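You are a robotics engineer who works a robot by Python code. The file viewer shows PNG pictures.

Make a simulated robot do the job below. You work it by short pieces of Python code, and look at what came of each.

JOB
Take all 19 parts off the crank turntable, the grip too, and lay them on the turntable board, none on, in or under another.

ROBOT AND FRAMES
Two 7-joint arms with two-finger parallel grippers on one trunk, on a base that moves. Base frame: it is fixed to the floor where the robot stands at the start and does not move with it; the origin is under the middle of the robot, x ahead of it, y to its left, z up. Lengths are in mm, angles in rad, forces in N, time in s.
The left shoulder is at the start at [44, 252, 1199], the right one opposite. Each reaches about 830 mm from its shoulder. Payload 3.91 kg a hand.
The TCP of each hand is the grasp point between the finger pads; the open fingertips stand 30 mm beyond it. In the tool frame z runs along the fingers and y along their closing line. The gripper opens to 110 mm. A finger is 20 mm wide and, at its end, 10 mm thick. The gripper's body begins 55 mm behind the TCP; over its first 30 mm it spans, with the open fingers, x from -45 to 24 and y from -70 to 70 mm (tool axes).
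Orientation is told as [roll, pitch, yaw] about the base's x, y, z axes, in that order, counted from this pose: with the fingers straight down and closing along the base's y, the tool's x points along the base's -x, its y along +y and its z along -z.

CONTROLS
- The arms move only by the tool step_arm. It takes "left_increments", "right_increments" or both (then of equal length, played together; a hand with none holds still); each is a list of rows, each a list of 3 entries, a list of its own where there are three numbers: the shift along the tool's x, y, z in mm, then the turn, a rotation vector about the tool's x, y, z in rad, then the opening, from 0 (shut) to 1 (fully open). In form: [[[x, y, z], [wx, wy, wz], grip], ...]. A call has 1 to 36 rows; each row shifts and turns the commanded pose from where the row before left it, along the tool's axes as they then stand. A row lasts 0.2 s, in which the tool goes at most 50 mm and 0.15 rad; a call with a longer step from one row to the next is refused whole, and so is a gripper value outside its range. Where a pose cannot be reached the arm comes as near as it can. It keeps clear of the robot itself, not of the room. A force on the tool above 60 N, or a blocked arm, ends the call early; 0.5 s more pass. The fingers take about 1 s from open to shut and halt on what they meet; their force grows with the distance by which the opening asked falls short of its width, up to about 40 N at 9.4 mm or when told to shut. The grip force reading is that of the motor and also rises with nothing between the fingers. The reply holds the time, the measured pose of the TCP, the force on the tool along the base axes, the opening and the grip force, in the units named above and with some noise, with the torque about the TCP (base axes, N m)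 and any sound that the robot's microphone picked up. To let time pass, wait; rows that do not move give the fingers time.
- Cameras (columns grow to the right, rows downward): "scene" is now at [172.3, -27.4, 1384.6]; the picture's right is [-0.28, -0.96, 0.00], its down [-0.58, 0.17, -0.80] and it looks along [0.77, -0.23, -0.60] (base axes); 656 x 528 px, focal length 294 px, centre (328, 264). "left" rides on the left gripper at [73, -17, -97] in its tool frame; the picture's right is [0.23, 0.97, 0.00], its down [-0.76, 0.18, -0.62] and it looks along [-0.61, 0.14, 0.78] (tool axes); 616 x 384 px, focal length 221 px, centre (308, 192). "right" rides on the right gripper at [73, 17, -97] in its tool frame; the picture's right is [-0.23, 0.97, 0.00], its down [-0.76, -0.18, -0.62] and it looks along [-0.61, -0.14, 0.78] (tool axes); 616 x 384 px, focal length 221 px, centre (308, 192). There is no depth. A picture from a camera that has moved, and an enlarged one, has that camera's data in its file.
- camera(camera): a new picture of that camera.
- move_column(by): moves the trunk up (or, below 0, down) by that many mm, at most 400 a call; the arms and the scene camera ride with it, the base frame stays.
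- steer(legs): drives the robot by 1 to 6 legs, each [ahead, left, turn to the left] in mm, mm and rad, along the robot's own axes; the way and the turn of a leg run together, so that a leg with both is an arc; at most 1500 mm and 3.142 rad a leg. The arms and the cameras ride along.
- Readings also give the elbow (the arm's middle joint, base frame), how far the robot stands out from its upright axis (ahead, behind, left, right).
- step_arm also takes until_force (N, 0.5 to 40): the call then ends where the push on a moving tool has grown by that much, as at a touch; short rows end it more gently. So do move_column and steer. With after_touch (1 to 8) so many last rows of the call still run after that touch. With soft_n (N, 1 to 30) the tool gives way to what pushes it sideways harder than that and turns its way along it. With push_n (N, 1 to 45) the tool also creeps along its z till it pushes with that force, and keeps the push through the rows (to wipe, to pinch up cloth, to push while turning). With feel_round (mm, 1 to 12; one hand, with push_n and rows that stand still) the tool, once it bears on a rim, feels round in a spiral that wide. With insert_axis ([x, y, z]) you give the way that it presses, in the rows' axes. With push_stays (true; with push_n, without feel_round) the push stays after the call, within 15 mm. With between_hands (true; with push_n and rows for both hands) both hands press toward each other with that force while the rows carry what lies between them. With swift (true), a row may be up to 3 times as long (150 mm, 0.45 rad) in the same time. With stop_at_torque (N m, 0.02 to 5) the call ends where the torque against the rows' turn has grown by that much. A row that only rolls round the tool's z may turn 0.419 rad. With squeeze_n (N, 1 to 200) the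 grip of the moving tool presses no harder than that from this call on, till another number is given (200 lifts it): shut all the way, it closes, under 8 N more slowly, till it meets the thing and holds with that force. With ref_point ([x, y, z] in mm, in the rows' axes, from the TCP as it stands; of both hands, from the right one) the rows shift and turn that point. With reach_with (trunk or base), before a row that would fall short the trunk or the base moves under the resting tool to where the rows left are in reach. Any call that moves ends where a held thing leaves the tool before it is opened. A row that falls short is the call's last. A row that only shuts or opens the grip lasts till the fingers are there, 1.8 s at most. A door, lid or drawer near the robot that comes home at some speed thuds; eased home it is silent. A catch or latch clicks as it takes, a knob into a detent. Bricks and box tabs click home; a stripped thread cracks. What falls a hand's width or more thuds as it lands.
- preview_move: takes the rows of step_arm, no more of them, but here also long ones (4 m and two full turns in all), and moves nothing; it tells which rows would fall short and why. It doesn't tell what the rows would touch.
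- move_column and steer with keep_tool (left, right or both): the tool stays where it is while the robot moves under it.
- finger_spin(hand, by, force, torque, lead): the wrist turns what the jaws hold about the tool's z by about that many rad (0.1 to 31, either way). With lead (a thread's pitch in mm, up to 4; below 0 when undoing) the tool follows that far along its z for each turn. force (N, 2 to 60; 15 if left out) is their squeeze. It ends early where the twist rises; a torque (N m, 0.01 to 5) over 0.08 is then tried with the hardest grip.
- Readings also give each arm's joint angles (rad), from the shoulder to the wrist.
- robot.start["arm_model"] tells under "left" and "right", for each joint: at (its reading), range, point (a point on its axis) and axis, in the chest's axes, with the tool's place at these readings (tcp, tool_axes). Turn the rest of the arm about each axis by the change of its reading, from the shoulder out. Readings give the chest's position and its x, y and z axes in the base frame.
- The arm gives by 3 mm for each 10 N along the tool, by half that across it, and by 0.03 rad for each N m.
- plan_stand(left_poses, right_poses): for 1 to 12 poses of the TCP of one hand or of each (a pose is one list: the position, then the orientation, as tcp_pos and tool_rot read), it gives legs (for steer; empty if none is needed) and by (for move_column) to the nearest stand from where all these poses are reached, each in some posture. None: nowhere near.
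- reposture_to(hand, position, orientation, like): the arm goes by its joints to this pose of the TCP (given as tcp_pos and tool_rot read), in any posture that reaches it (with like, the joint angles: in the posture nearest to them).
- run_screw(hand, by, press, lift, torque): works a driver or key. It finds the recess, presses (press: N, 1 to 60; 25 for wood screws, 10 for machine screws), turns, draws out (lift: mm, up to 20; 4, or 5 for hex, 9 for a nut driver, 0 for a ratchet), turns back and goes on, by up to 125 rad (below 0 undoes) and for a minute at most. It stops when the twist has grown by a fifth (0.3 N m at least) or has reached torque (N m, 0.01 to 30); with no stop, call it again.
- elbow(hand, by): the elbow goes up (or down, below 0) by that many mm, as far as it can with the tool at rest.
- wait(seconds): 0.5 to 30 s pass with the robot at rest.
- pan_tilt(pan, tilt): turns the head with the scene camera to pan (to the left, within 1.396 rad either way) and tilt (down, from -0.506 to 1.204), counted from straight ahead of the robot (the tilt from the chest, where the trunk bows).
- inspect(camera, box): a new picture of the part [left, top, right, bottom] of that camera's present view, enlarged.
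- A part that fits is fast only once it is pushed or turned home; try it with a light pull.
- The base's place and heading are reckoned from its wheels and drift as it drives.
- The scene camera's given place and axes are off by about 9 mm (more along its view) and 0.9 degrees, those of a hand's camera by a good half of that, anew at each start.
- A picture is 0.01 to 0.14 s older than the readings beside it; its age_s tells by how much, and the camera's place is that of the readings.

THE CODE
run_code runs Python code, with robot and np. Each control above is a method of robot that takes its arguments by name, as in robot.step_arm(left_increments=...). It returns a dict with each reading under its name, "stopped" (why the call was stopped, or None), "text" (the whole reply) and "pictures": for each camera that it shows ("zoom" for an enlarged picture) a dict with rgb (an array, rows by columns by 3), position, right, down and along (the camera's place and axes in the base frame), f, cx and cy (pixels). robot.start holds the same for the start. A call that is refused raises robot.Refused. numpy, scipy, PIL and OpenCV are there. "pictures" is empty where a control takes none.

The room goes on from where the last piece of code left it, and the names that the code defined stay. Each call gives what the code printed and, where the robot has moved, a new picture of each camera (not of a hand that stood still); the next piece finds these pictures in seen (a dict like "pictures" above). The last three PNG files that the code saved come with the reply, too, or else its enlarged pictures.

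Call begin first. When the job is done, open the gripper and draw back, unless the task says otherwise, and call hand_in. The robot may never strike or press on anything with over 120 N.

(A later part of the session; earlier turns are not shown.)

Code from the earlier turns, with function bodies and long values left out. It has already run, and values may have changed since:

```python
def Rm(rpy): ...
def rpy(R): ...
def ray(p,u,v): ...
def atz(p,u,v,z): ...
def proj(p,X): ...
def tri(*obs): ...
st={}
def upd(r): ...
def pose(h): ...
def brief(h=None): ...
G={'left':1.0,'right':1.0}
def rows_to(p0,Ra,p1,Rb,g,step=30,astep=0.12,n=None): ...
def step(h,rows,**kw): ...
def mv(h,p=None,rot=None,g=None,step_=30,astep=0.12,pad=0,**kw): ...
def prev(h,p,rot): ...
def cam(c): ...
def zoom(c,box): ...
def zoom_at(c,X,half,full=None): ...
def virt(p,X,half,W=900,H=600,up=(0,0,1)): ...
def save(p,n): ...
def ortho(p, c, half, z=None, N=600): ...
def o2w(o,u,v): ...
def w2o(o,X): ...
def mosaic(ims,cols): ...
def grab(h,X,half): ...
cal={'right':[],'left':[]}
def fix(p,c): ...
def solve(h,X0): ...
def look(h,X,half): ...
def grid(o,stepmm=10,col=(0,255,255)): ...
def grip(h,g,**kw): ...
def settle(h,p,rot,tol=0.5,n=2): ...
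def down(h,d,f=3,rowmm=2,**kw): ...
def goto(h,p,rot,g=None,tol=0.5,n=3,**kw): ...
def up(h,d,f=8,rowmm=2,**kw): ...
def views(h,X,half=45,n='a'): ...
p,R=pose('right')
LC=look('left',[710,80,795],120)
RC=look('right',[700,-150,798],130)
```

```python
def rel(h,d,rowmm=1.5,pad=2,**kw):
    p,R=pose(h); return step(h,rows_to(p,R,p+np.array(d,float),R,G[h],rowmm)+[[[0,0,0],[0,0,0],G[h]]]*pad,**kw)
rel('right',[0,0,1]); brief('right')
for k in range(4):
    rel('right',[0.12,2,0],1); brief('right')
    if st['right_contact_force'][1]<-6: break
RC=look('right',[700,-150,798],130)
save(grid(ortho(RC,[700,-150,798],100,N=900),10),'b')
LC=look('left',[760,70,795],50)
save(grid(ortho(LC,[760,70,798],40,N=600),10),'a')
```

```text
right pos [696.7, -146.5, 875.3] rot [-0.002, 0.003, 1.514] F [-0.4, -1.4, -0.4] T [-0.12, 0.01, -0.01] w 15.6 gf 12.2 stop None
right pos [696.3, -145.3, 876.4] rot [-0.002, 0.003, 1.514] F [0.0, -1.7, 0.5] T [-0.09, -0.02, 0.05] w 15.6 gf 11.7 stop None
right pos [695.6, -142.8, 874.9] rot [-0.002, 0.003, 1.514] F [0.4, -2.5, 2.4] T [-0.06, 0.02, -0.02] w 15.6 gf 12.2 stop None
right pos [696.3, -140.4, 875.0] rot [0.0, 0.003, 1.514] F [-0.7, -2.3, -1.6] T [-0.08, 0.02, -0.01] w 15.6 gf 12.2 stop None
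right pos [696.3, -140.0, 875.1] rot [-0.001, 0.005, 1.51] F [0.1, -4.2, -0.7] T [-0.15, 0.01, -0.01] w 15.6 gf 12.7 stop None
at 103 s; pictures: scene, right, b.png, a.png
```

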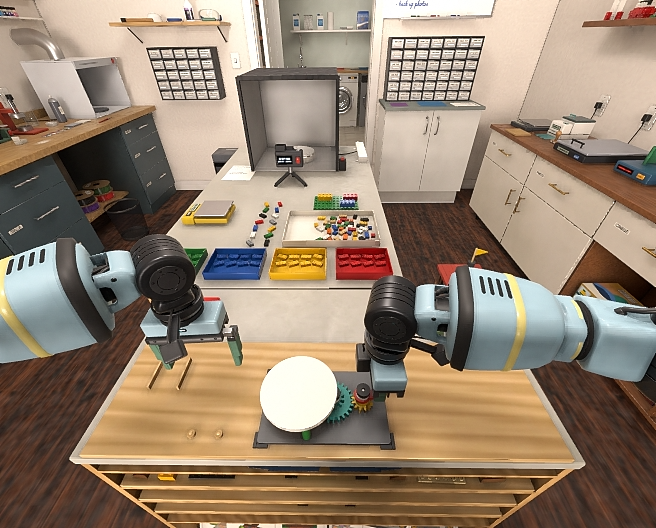

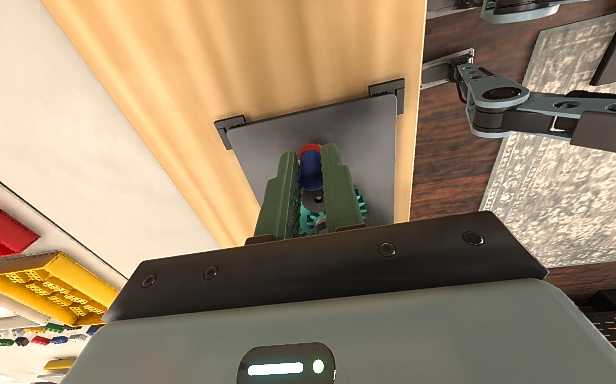

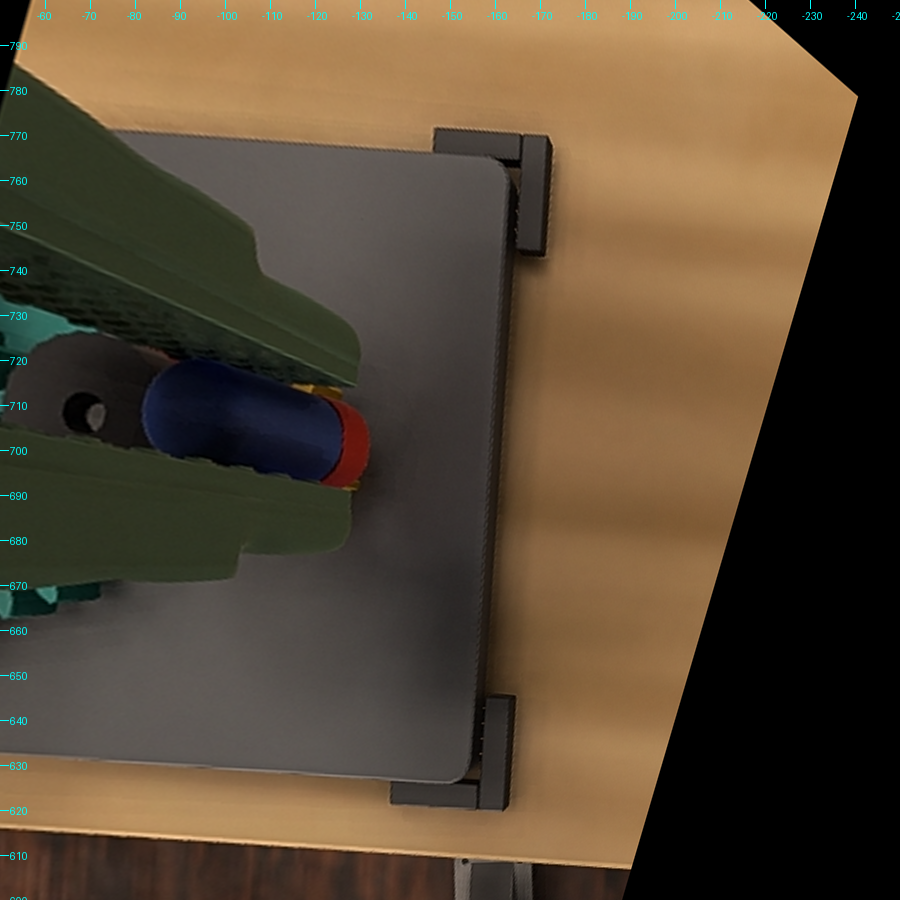

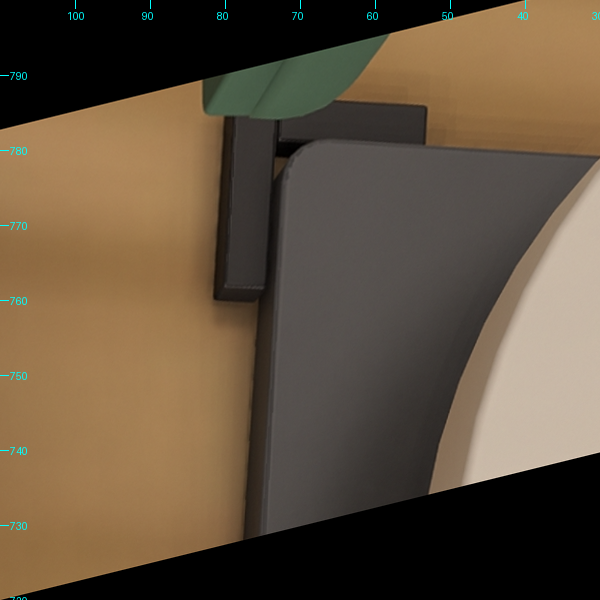

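```python
rel('right',[0,-2.5,-2.5]); brief('right')
rel('right',[0,0,-1.5]); brief('right')
grip('right',0.32); brief('right')
rel('right',[0,0,50],10)
mv('right',[690,-260,930],[0,0,1.51],g=1)
print(prev('right',[700,-235,872],[0,-1.0,1.51]))
```

```text
right pos [697.0, -140.7, 873.7] rot [0.0, 0.002, 1.512] F [-0.7, -1.8, 2.3] T [-0.02, 0.06, -0.03] w 15.6 gf 12.0 stop None
right pos [697.0, -141.9, 872.4] rot [-0.002, 0.0, 1.512] F [-1.7, -2.8, 2.2] T [-0.01, 0.02, 0.04] w 15.6 gf 12.0 stop None
right pos [697.2, -142.1, 873.3] rot [-0.002, 0.002, 1.512] F [0.2, -0.2, -0.2] T [-0.01, -0.01, -0.04] w 35.1 gf 0.1 stop None
every row is in reach
at 109 s; pictures: scene, right
```

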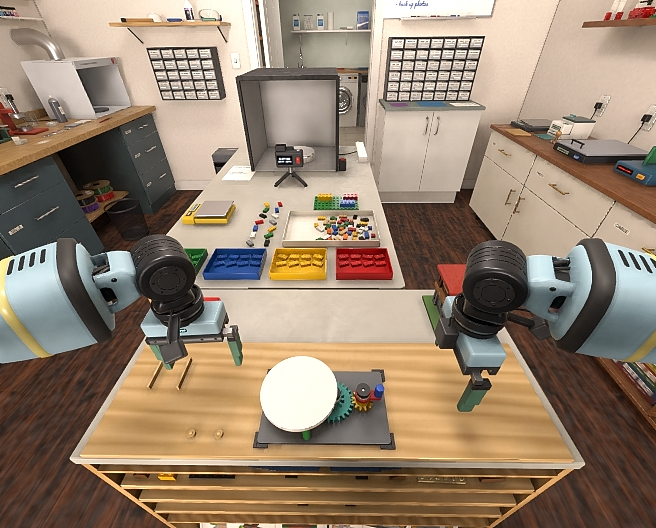

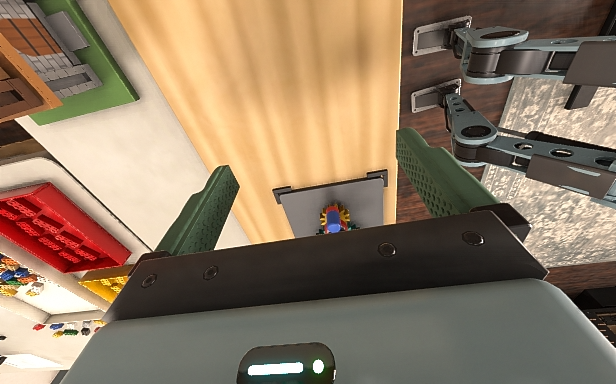

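```python
mv('right',[690,-215,900],[0,-1.0,1.51]); 
mv('right',[690,-215,858],[0,-1.0,1.51],until_force=5); brief('right')
RS=look('right',[697,-135,835],55); print(RS['position'])
save(virt(RS,[697,-135,835],48),'a')
```

```text
right pos [690.1, -216.1, 857.3] rot [-0.007, -1.0, 1.521] F [-0.4, 0.2, 0.4] T [-0.01, 0.01, -0.03] w 109.7 gf 0.0 stop None
[ 666.427 -338.941  848.127]
at 114 s; pictures: scene, right, a.png
```

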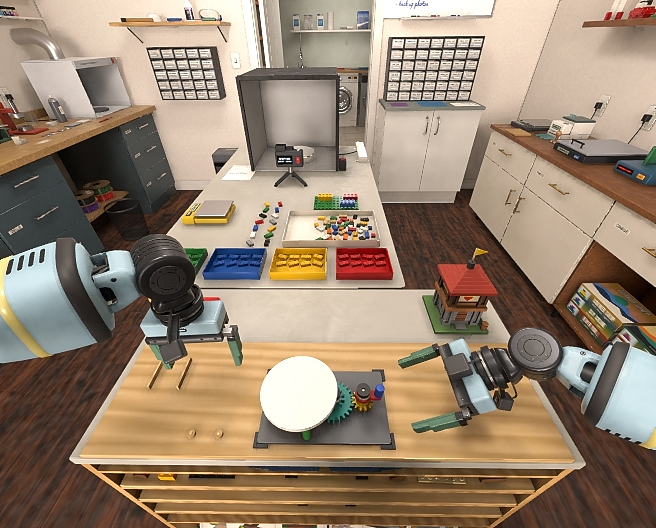

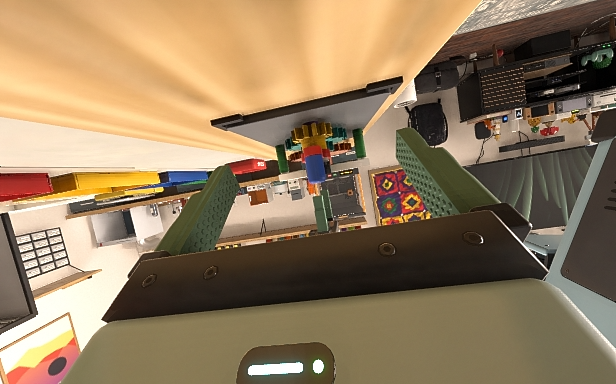

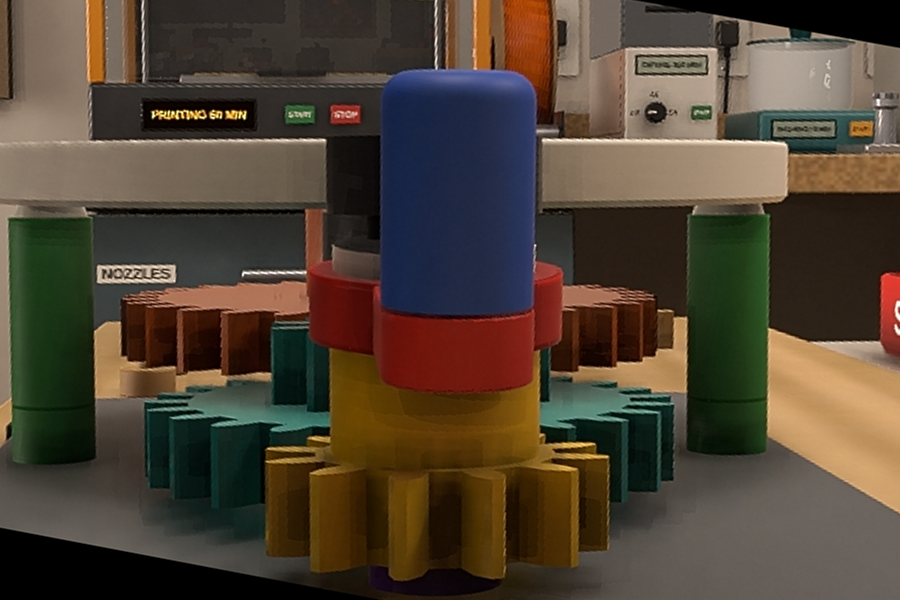

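```python
def aty(p,u,v,y):
    o,d=ray(p,u,v); return o+d*(y-o[1])/d[1]
def atx(p,u,v,x):
    o,d=ray(p,u,v); return o+d*(x-o[0])/d[0]
vv=virt(RS,[697,-135,835],48)
print('platter',aty(vv,788,143,-18),aty(vv,788,203,-18))
print('post',aty(vv,727,215,-30),aty(vv,727,447,-30),aty(vv,688,300,-30),aty(vv,768,300,-30))
print('grip',aty(vv,458,70,-143),aty(vv,458,315,-151),aty(vv,458,390,-151),aty(vv,381,200,-143),aty(vv,536,200,-143))
print('yellow',aty(vv,445,470,-126),aty(vv,485,478,-133),aty(vv,485,578,-133),aty(vv,435,596,-121))
mv('right',[690,-215,920],[0,-1.0,1.51])
mv('right',[704,-110,930],[0,-0.2,1.51],g=0.455,pad=2)
mv('left',[712,115,930],[0,-0.2,-1.63],g=0.455,pad=2); brief()
RP=fix(cam('right'),'right');LP=fix(cam('left'),'left')
save(mosaic([grid(ortho(RP,[704,3,853],90,N=600),10),grid(ortho(LP,[704,3,853],90,N=600),10)],2),'a')
```

```text
platter [773.144 -18.    853.891] [773.263 -18.    843.615]
post [758.862 -30.    841.831] [759.223 -30.    803.359] [752.359 -30.    827.868] [766.012 -30.    827.739]
grip [ 696.624 -143.     858.963] [ 695.397 -151.     834.543] [ 695.399 -151.     827.126] [ 688.712 -143.     845.763] [ 704.743 -143.     845.734]
yellow [ 697.783 -126.     815.355] [ 701.145 -133.     815.457] [ 701.158 -133.     804.47 ] [ 697.355 -121.     800.014]
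left pos [715.2, 115.6, 932.5] rot [0.0, -0.199, -1.625] F [-0.4, -0.2, 0.0] T [0.0, 0.01, -0.01] w 49.8 gf 0.0 stop None
right pos [702.6, -105.9, 931.4] rot [-0.002, -0.2, 1.518] F [0.1, 0.0, -0.1] T [-0.02, -0.01, 0.04] w 50.0 gf 0.0 stop None
at 120 s; pictures: scene, right, left, a.png
```

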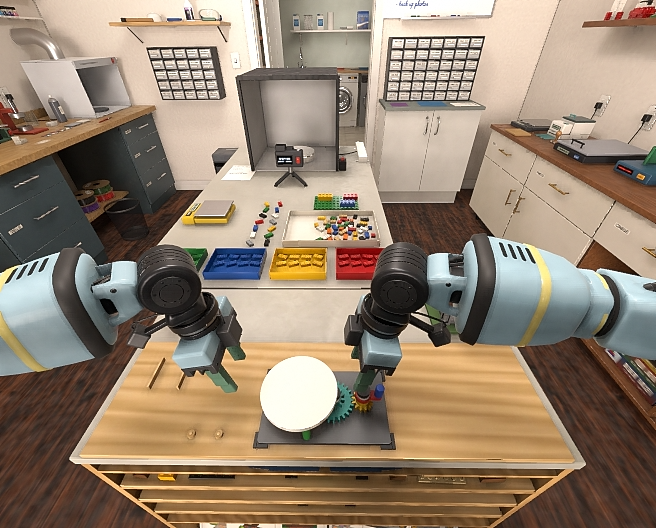

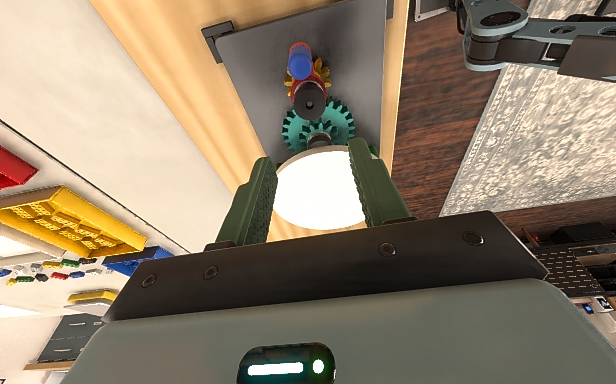

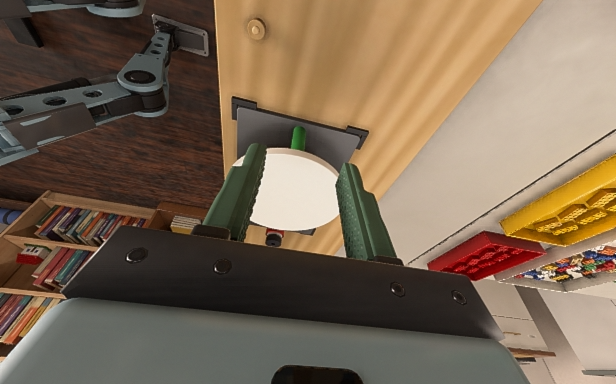

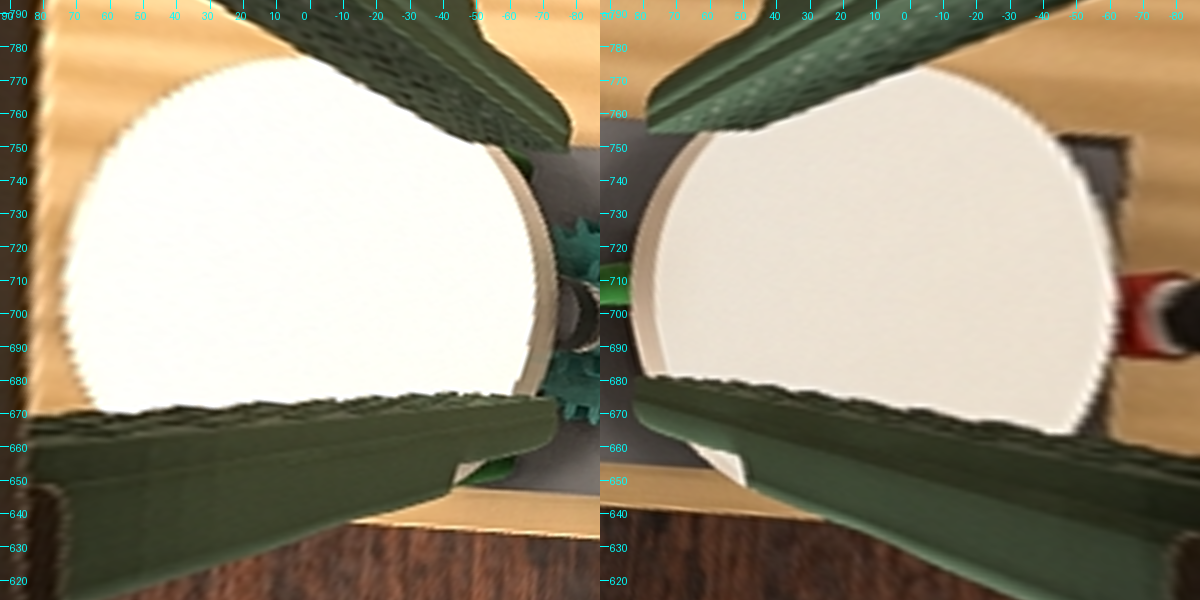

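```python
U=np.array([np.sin(0.06),np.cos(0.06),0]); V=np.array([np.cos(0.06),-np.sin(0.06),0])
C=np.array([705,5,866.]); RR=[0,-0.2,1.511]; RL=[0,-0.2,-1.631]
goto('right',C-88*U+[0,0,35],RR); goto('left',C+88*U+[0,0,35],RL); brief()
def both_rows(d,stepmm=20,pad=0):
    out={}
    for h in ('left','right'):
        p,R=pose(h); out[h+'_increments']=rows_to(p,R,p+np.array(d,float),R,G[h],stepmm)+[[[0,0,0],[0,0,0],G[h]]]*pad
    return out
a=both_rows([82,278,0],50); b=both_rows([0,0,-75],50)
print(robot.preview_move(**{k:a[k]+b[k] for k in a})['text'])
```

```text
left pos [709.3, 92.5, 899.7] rot [-0.001, -0.197, -1.638] F [-0.2, -0.2, -0.1] T [0.02, -0.03, 0.02] w 49.8 gf 0.1 stop None
right pos [699.8, -84.3, 901.3] rot [0.0, -0.201, 1.508] F [-0.4, -0.9, -1.0] T [0.01, 0.01, 0.01] w 50.0 gf 0.0 stop None
right hand would fall short: row 5, 6, 7, 8 (row 5: the arm would meet the robot's body; short by 33.0 mm and 0.0 rad; no clear posture reaches the last pose from here; it does with the base 71.0 mm ahead and 71.0 to the left and the trunk moved by -300.0; with reach_with the robot looks for a place from which the rows are in reach)
at 125 s; pictures: scene, right, left
```

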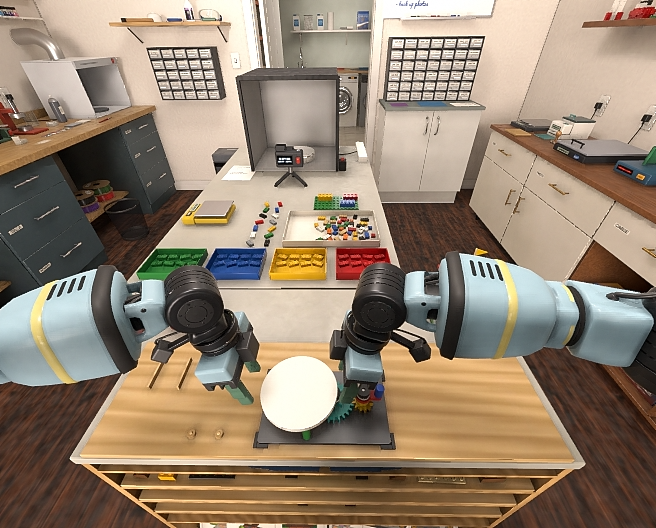

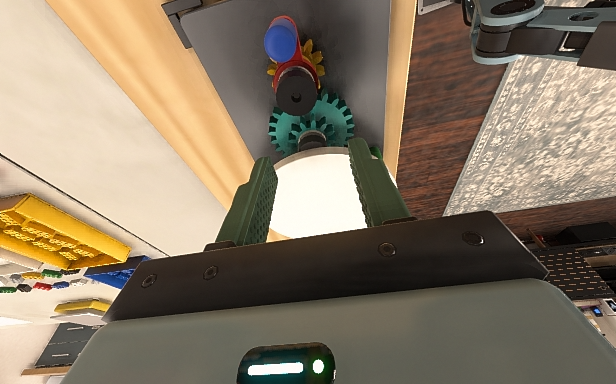

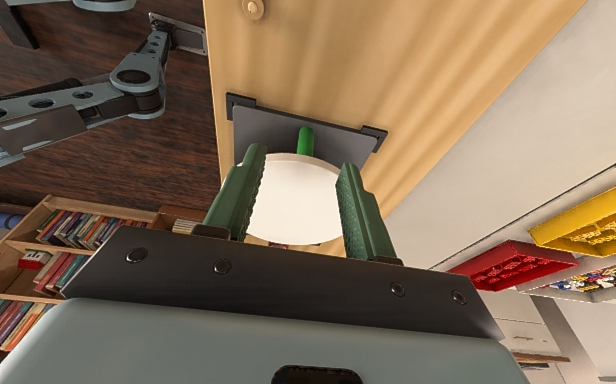

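```python
CR=np.array([787.3,283.2,826.5])
P=lambda p,r:[float(a) for a in list(p)+list(r)]
print(robot.plan_stand(left_poses=[P(CR+80*U,RL),P(CR+80*U+[0,0,80],RL)],right_poses=[P(CR-80*U,RR),P(CR-80*U+[0,0,80],RR)])['text'])
print(robot.plan_stand(left_poses=[P(CR+80*U,RL),P(C+80*U,RL)],right_poses=[P(CR-80*U,RR),P(C-80*U,RR)])['text'])
for d in ([82,0,0],[82,100,0],[82,160,0],[0,-280,0],[20,-240,0]):
    a=both_rows(d,50); b=both_rows([0,0,-80],50)
    print(d,robot.preview_move(**{k:a[k]+b[k] for k in a})['text'])
```

```text
legs: [[75.0, 225.0, 0.0]]
by: 0.0
legs: [[75.0, 150.0, 0.0]]
by: -200.0
[82, 0, 0] every row is in reach
[82, 100, 0] every row is in reach
[82, 160, 0] every row is in reach
[0, -280, 0] every row is in reach
[20, -240, 0] every row is in reach
at 125 s; pictures: scene
```

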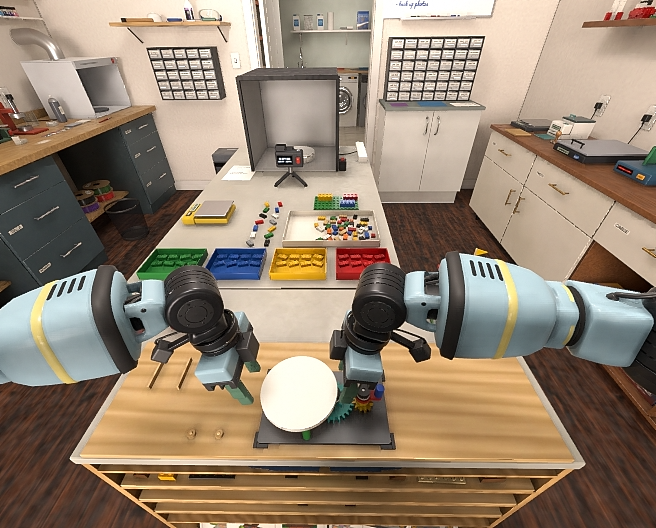

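```python
def both(d,stepmm=20,pad=1,**kw):
    r=upd(robot.step_arm(**both_rows(d,stepmm,pad),**kw))
    ls=[l for l in r['text'].split('\n') if not l.startswith(('left_','right_','chest','trunk','robot x','stands','head','time','at ','stops so'))]
    if ls: print('  !!',ls)
    return r
both([0,0,50])
r=upd(robot.steer(legs=[[5,150,0]])); print(st['robot x, y, heading'],st['stopped'])
mv('right',[704,-110,960],RR,g=1,pad=2); mv('left',[712,120,960],RL,g=1,pad=2); brief()
RP=look('right',[704,3,853],100);LP=look('left',[704,3,853],100)
save(mosaic([grid(ortho(RP,[704,3,853.5],90,N=600),10),grid(ortho(LP,[704,3,852.5],90,N=600),10)],2),'a')
```

```text
!! ["left joints allow a turn about the tool's z of: [2.443, -3.491]", "right joints allow a turn about the tool's z of: [3.491, -2.618]"]
[230.4, 114.1, -0.032] None
left pos [713.4, 118.1, 961.9] rot [-0.002, -0.195, -1.636] F [0.1, -0.7, -0.3] T [0.0, -0.03, 0.02] w 109.4 gf 0.1 stop None
right pos [702.9, -109.2, 960.4] rot [-0.001, -0.201, 1.51] F [-0.3, -0.6, -0.4] T [0.01, -0.02, 0.0] w 109.7 gf 0.0 stop None
at 132 s; pictures: scene, right, left, a.png
```

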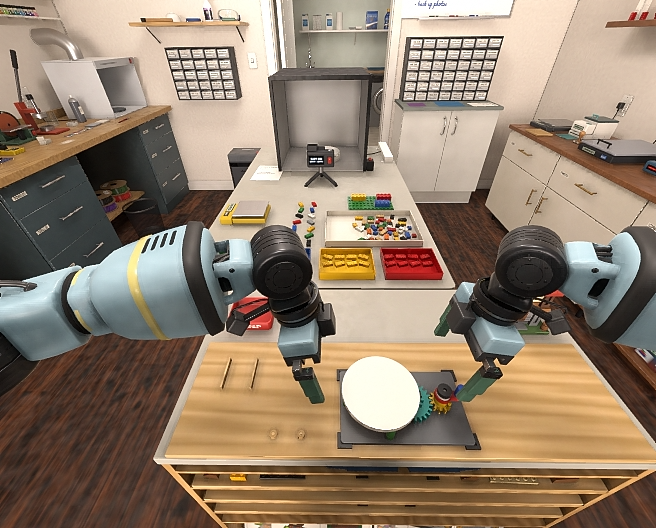

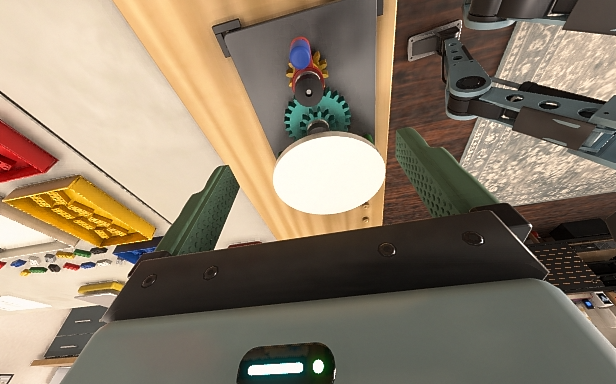

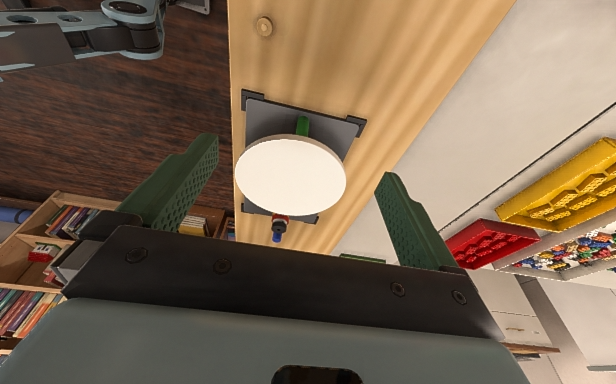

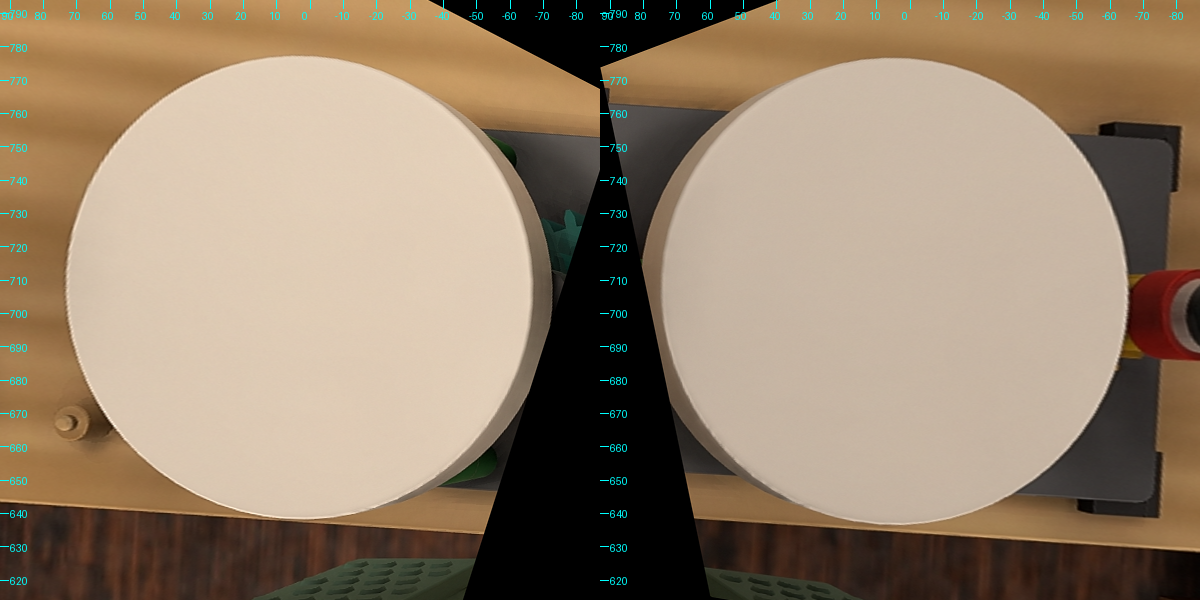

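```python
def step(h,rows,**kw):
    r=None
    for i in range(0,len(rows),36):
        r=upd(robot.step_arm(**{h+'_increments':rows[i:i+36]},**kw))
        ls=[l for l in r['text'].split('\n') if not l.startswith(('left_','right_','chest','trunk','robot x','stands','head','time','at ','stops so','left joints','right joints'))]
        if ls: print('  !!',ls)
        if r['stopped']: break
    return r
C=np.array([707.2,3.8,866.]); CR=np.array([789.5,282,826.5])
goto('right',C-86*U+[0,0,30],RR,g=0.455); goto('left',C+86*U+[0,0,30],RL,g=0.455)
for h,s,R_ in(('right',-1,RR),('left',1,RL)):
    down(h,30,4,3); 
    if not st['stopped']: goto(h,C+s*85*U,R_,tol=0.8)
brief()
a=both_rows([0,0,40],50);b=both_rows([82,278,0],50); c=both_rows([0,0,-80],50)
print(robot.preview_move(**{k:a[k]+b[k]+c[k] for k in a})['text'])
save(zoom('scene',[300,330,480,470]),'a')
```

```text
left pos [712.5, 88.4, 866.4] rot [0.004, -0.201, -1.632] F [0.0, 0.4, 0.0] T [0.03, 0.01, 0.01] w 49.6 gf 0.0 stop None
right pos [701.5, -81.1, 866.5] rot [0.0, -0.195, 1.51] F [0.1, -1.1, 0.2] T [-0.03, -0.01, 0.01] w 50.2 gf 0.1 stop None
every row is in reach
at 148 s; pictures: scene, right, left, a.png
```

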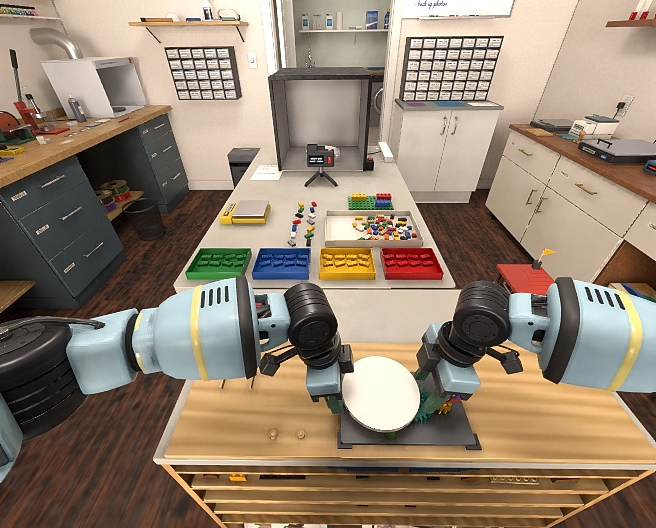

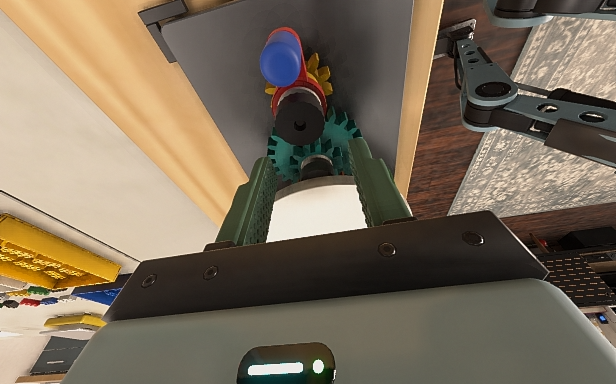

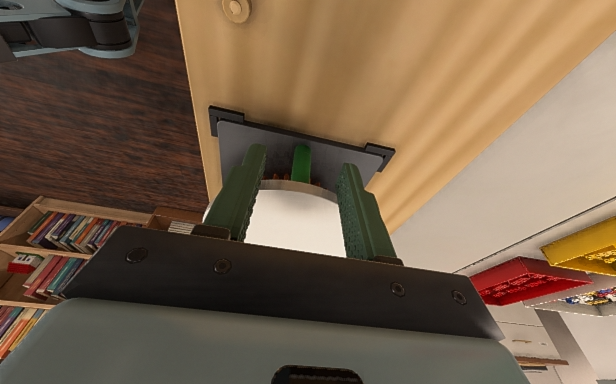

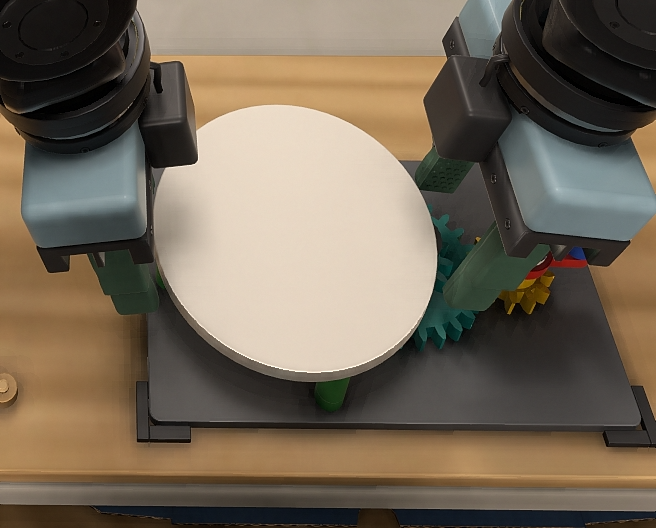

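```python
def mid_ref():
    pr,Rr=pose('right'); pl,_=pose('left'); return (Rr.T@((pl-pr)/2)).tolist()
still=lambda h,n:[[[0,0,0],[0,0,0],G[h]]]*n
r=upd(robot.step_arm(left_increments=still('left',8),right_increments=still('right',8),between_hands=True,push_n=8,ref_point=mid_ref(),squeeze_n=200)); print(r['text'])
```

```text
time: 149.3
left_tcp_pos: [711.8, 82.3, 865.6]
left_tool_rot: [0.004, -0.184, -1.628]
left_contact_force: [0.8, 8.2, 0.6]
left_mean force: [0.78, 5.79, 0.77]
left_torque: [0.16, -0.01, -0.09]
left_gripper_width: 49.7
left_grip_force: 0.4
left_joint angles: [1.71, 0.253, -1.602, 1.539, 1.375, -1.293, -0.302]
left_elbow: [613.7, 406.7, 1091.5]
right_tcp_pos: [702.7, -75.8, 867.8]
right_tool_rot: [0.002, -0.184, 1.514]
right_contact_force: [-0.3, -7.1, -0.2]
right_mean force: [-0.89, -5.19, 0.41]
right_torque: [-0.16, -0.01, 0.15]
right_gripper_width: 50.5
right_grip_force: 0.5
right_joint angles: [1.723, 0.761, -1.616, 1.813, 1.435, -1.243, -0.494]
right_elbow: [523.8, -355.3, 1108.0]
left joints allow a turn about the tool's z of: [2.618, -3.84]
right joints allow a turn about the tool's z of: [3.491, -2.443]
trunk travel left (down, up): [-435.0, 79.0]
robot x, y, heading: [230.4, 114.2, -0.032]
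stands out: [537.0, 280.0, 367.0, 527.0]
chest position: [267.9, 111.9, 1182.8]
chest axes: [[0.9217, -0.0301, -0.3868], [0.0326, 0.9995, -0.0001], [0.3866, -0.0125, 0.9222]]
head pan, tilt: [0.0, 0.644]
stops so far: 2
at 149 s; pictures: scene, right, left
```

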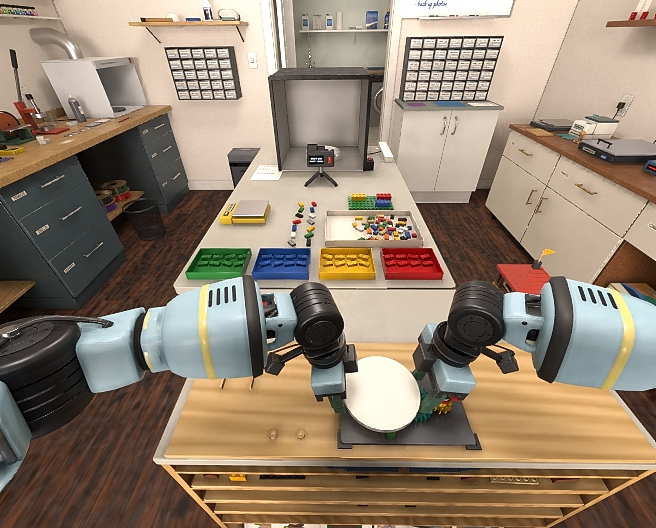

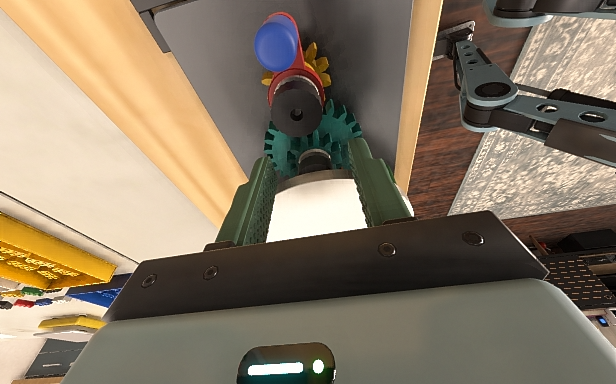

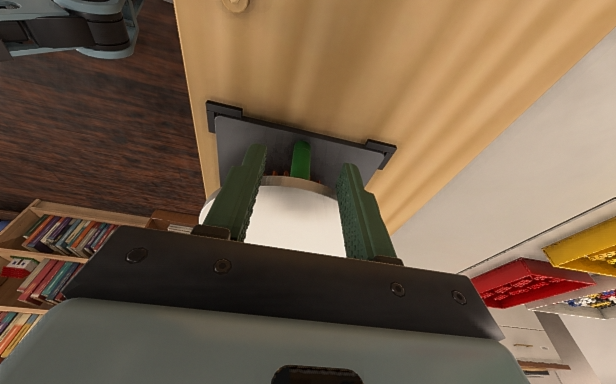

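```python
def carry(d,stepmm=2,pad=3,f=9,**kw):
    rows=both_rows(d,stepmm,pad)
    r=upd(robot.step_arm(**rows,between_hands=True,push_n=f,ref_point=mid_ref(),**kw))
    ls=[l for l in r['text'].split('\n') if not l.startswith(('left_','right_','chest','trunk','robot x','stands','head','time','at ','stops so','left joints','right joints'))]
    if ls: print('  !!',ls)
    brief(); return r
carry([-1.2,0,0],1)
carry([0,0,5],1)
save(mosaic([zoom('right',[230,110,400,216]),zoom('left',[220,110,390,216])],2),'a')
```

```text
left pos [711.5, 82.2, 865.9] rot [0.006, -0.182, -1.628] F [2.5, 9.2, 1.1] T [0.2, -0.06, -0.13] w 49.7 gf 0.7 stop None
right pos [702.4, -75.5, 866.4] rot [0.002, -0.184, 1.512] F [0.5, -7.5, 0.1] T [-0.23, 0.01, 0.19] w 50.3 gf 0.0 stop None
left pos [710.9, 81.6, 870.5] rot [0.004, -0.182, -1.628] F [1.8, 9.1, -0.4] T [0.21, -0.01, -0.11] w 49.6 gf 0.7 stop None
right pos [702.0, -76.8, 871.3] rot [0.002, -0.183, 1.514] F [-0.9, -8.3, -0.6] T [-0.2, 0.0, 0.24] w 50.5 gf 0.5 stop None
at 152 s; pictures: scene, right, left, a.png
```

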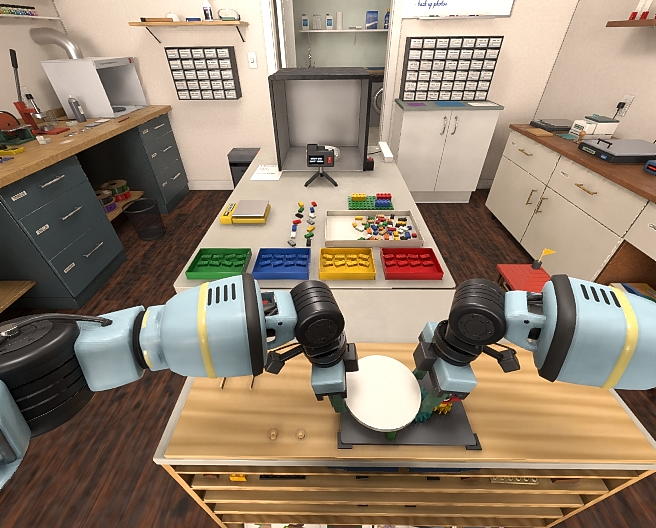

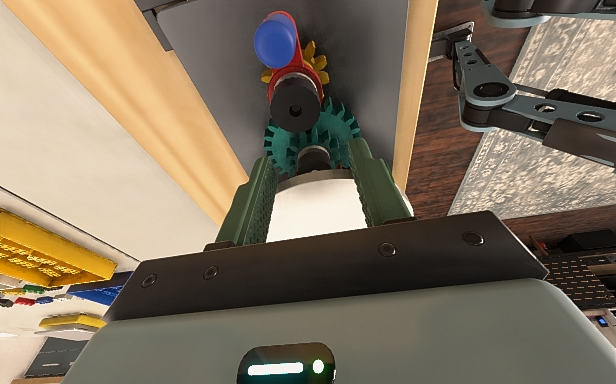

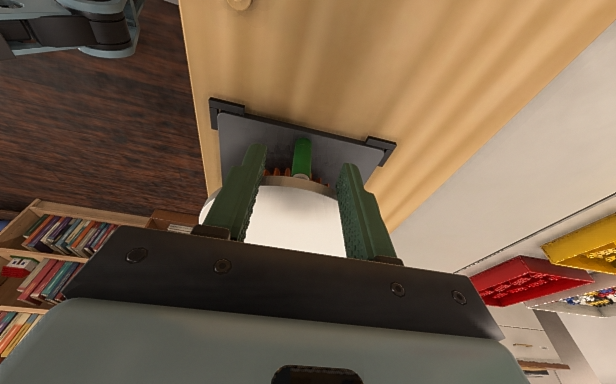

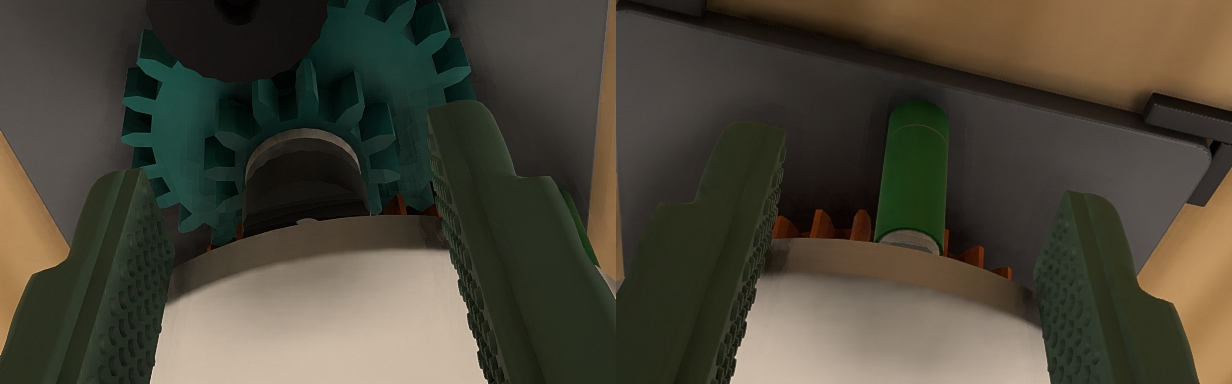

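```python
def twist_both(wl,wr,f=9,n=2,pad=3):
    rows={}
    for h,w in(('left',wl),('right',wr)):
        p,R=pose(h); rows[h+'_increments']=[[[0,0,0],(R.T@np.array([0,0,w/n])).tolist(),G[h]]]*n+still(h,pad)
    r=upd(robot.step_arm(**rows,between_hands=True,push_n=f)); brief(); return r
twist_both(-0.006,0.02)
```

```text
left pos [710.6, 81.9, 870.7] rot [0.003, -0.185, -1.629] F [1.2, 9.1, 0.2] T [0.22, -0.05, 0.04] w 49.6 gf 0.6 stop None
right pos [701.9, -76.6, 871.0] rot [0.003, -0.186, 1.525] F [-0.6, -8.8, -0.7] T [-0.21, 0.02, 0.05] w 50.5 gf 0.2 stop None
at 154 s; pictures: scene
```

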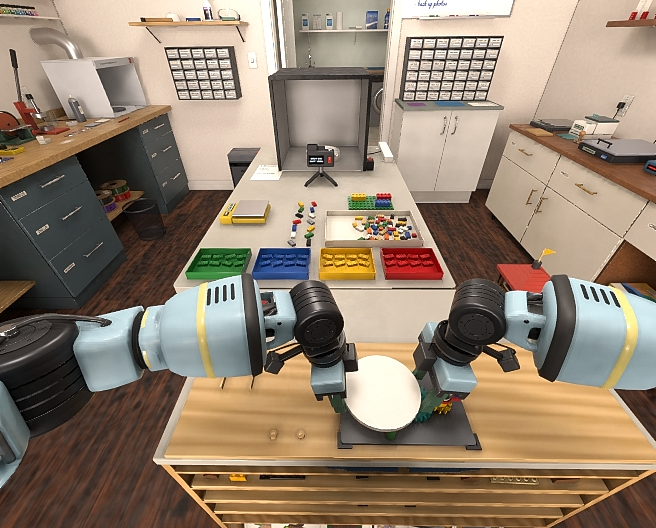

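```python
for k in range(3):
    carry([0,0,10],1.5,pad=2,f=10)
    if st['left_contact_force'][2]+st['right_contact_force'][2]<-4.5: break
save(mosaic([zoom('right',[230,110,400,216]),zoom('left',[220,110,390,216])],2),'a')
save(zoom('scene',[300,330,480,470]),'b')
```

```text
left pos [711.0, 82.1, 880.3] rot [0.003, -0.183, -1.631] F [1.3, 10.4, -0.1] T [0.21, -0.03, 0.03] w 49.6 gf 0.3 stop None
right pos [702.3, -74.8, 880.7] rot [0.004, -0.185, 1.525] F [-1.1, -9.6, -0.7] T [-0.23, -0.01, 0.08] w 50.2 gf 0.6 stop None
left pos [712.2, 82.0, 890.9] rot [0.002, -0.186, -1.633] F [0.0, 9.2, 0.1] T [0.23, 0.01, 0.02] w 50.0 gf 1.5 stop None
right pos [703.3, -76.5, 890.4] rot [0.005, -0.184, 1.525] F [-1.0, -9.5, -1.4] T [-0.24, 0.05, 0.05] w 50.2 gf 0.9 stop None
left pos [711.0, 82.0, 899.5] rot [0.004, -0.186, -1.63] F [2.0, 9.8, 0.3] T [0.22, -0.05, 0.09] w 50.0 gf 0.8 stop None
right pos [703.4, -75.8, 900.6] rot [0.005, -0.186, 1.525] F [-1.8, -10.1, -0.2] T [-0.21, 0.05, 0.12] w 50.6 gf 0.7 stop None
at 160 s; pictures: scene, right, left, a.png, b.png
```

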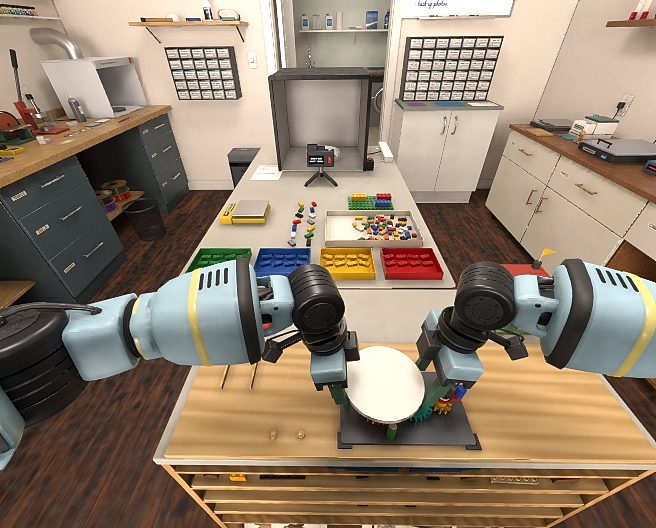

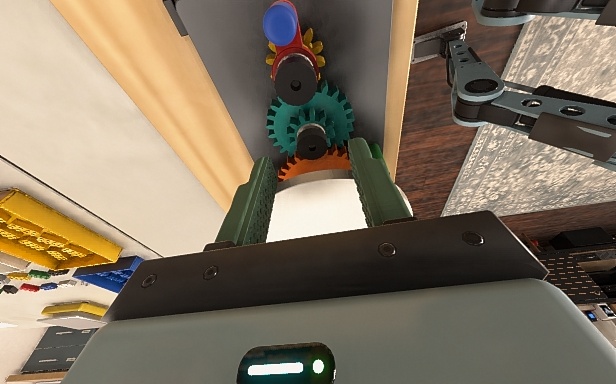

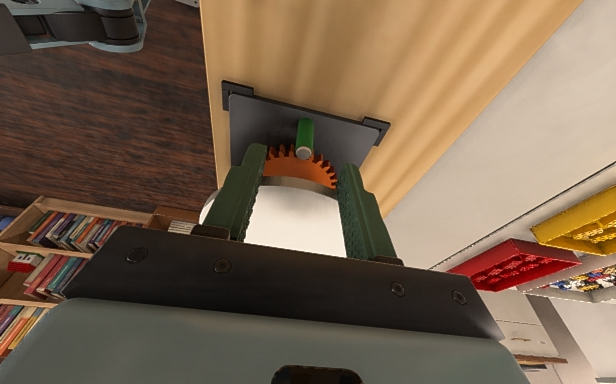

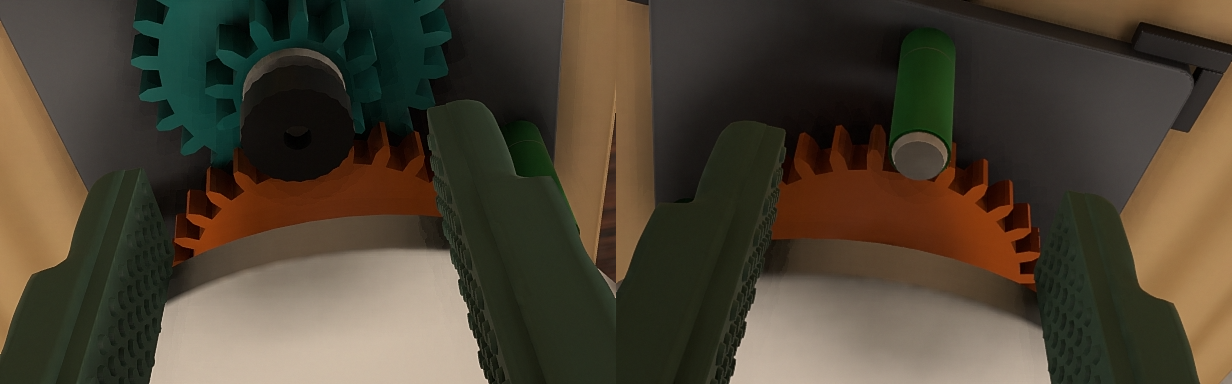

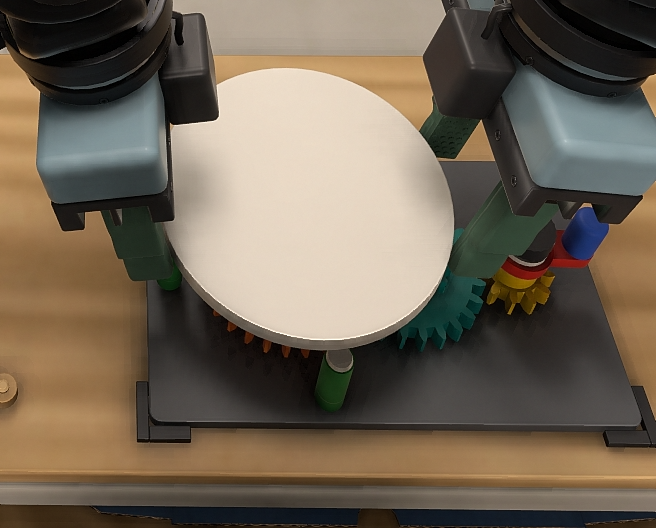

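```python
carry([0,0,20],4,pad=1,f=10)
m=(pose('left')[0]+pose('right')[0])/2
carry([CR[0]-m[0],CR[1]-m[1],0],10,pad=2,f=10)
save(zoom('scene',[320,340,480,469]),'b')
```

```text
left pos [711.7, 79.9, 918.9] rot [0.004, -0.187, -1.63] F [1.2, 9.4, -1.0] T [0.2, -0.04, 0.06] w 50.0 gf 1.5 stop None
right pos [703.1, -75.7, 920.0] rot [0.005, -0.186, 1.525] F [-0.9, -9.6, -0.6] T [-0.23, 0.04, 0.12] w 50.6 gf 0.6 stop None
left pos [794.1, 363.4, 919.7] rot [0.001, -0.19, -1.636] F [1.2, 7.7, -0.6] T [0.17, -0.01, -0.06] w 49.8 gf 0.1 stop None
right pos [784.6, 204.6, 925.0] rot [0.002, -0.191, 1.523] F [-0.1, -7.8, -0.5] T [-0.2, 0.03, 0.02] w 50.6 gf 0.3 stop None
at 168 s; pictures: scene, right, left, b.png
```

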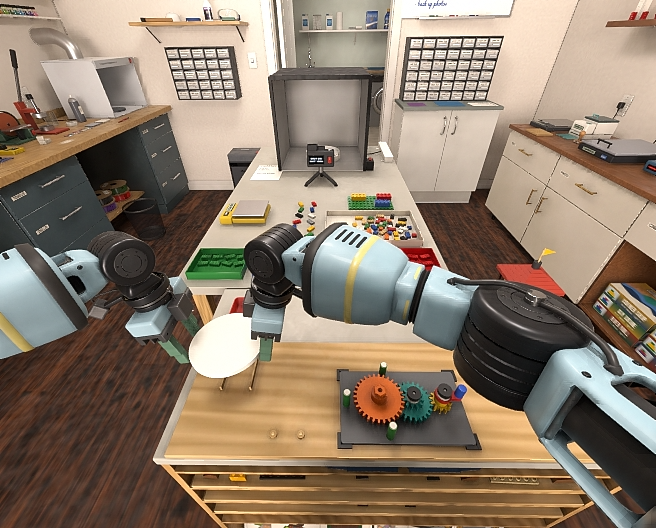

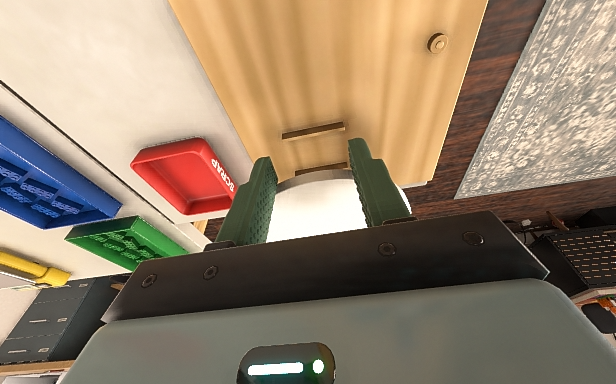

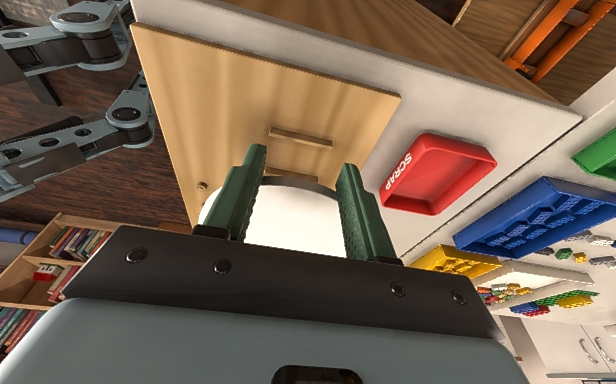

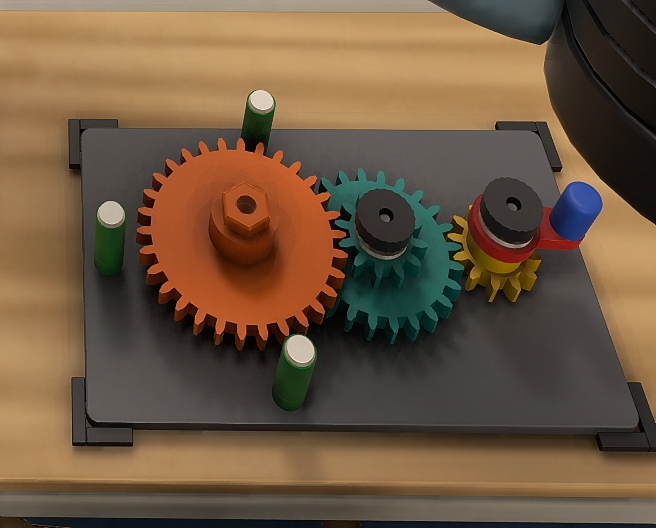

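```python
def carry2(dl,dr,stepmm=3,pad=2,f=10,**kw):
    n=int(np.ceil(max(np.linalg.norm(dl),np.linalg.norm(dr))/stepmm)); rows={}
    for h,d in(('left',dl),('right',dr)):
        p,R=pose(h); rows[h+'_increments']=rows_to(p,R,p+np.array(d,float),R,G[h],n=n)+still(h,pad)
    r=upd(robot.step_arm(**rows,between_hands=True,push_n=f,**kw)); brief(); return r
carry2([0,0,850-pose('left')[0][2]],[0,0,851-pose('right')[0][2]],5)
save(mosaic([grid(ortho(fix(cam(h),h),[789,283,804],100,N=600),20) for h in('right','left')],2),'a')
```

```text
left pos [795.2, 361.4, 849.2] rot [0.001, -0.185, -1.638] F [0.1, 10.0, -0.6] T [0.21, -0.01, -0.12] w 49.8 gf 1.1 stop None
right pos [784.6, 205.0, 852.5] rot [0.002, -0.185, 1.523] F [0.6, -9.9, -0.3] T [-0.21, -0.02, 0.0] w 50.5 gf 0.8 stop None
at 172 s; pictures: scene, right, left, a.png
```

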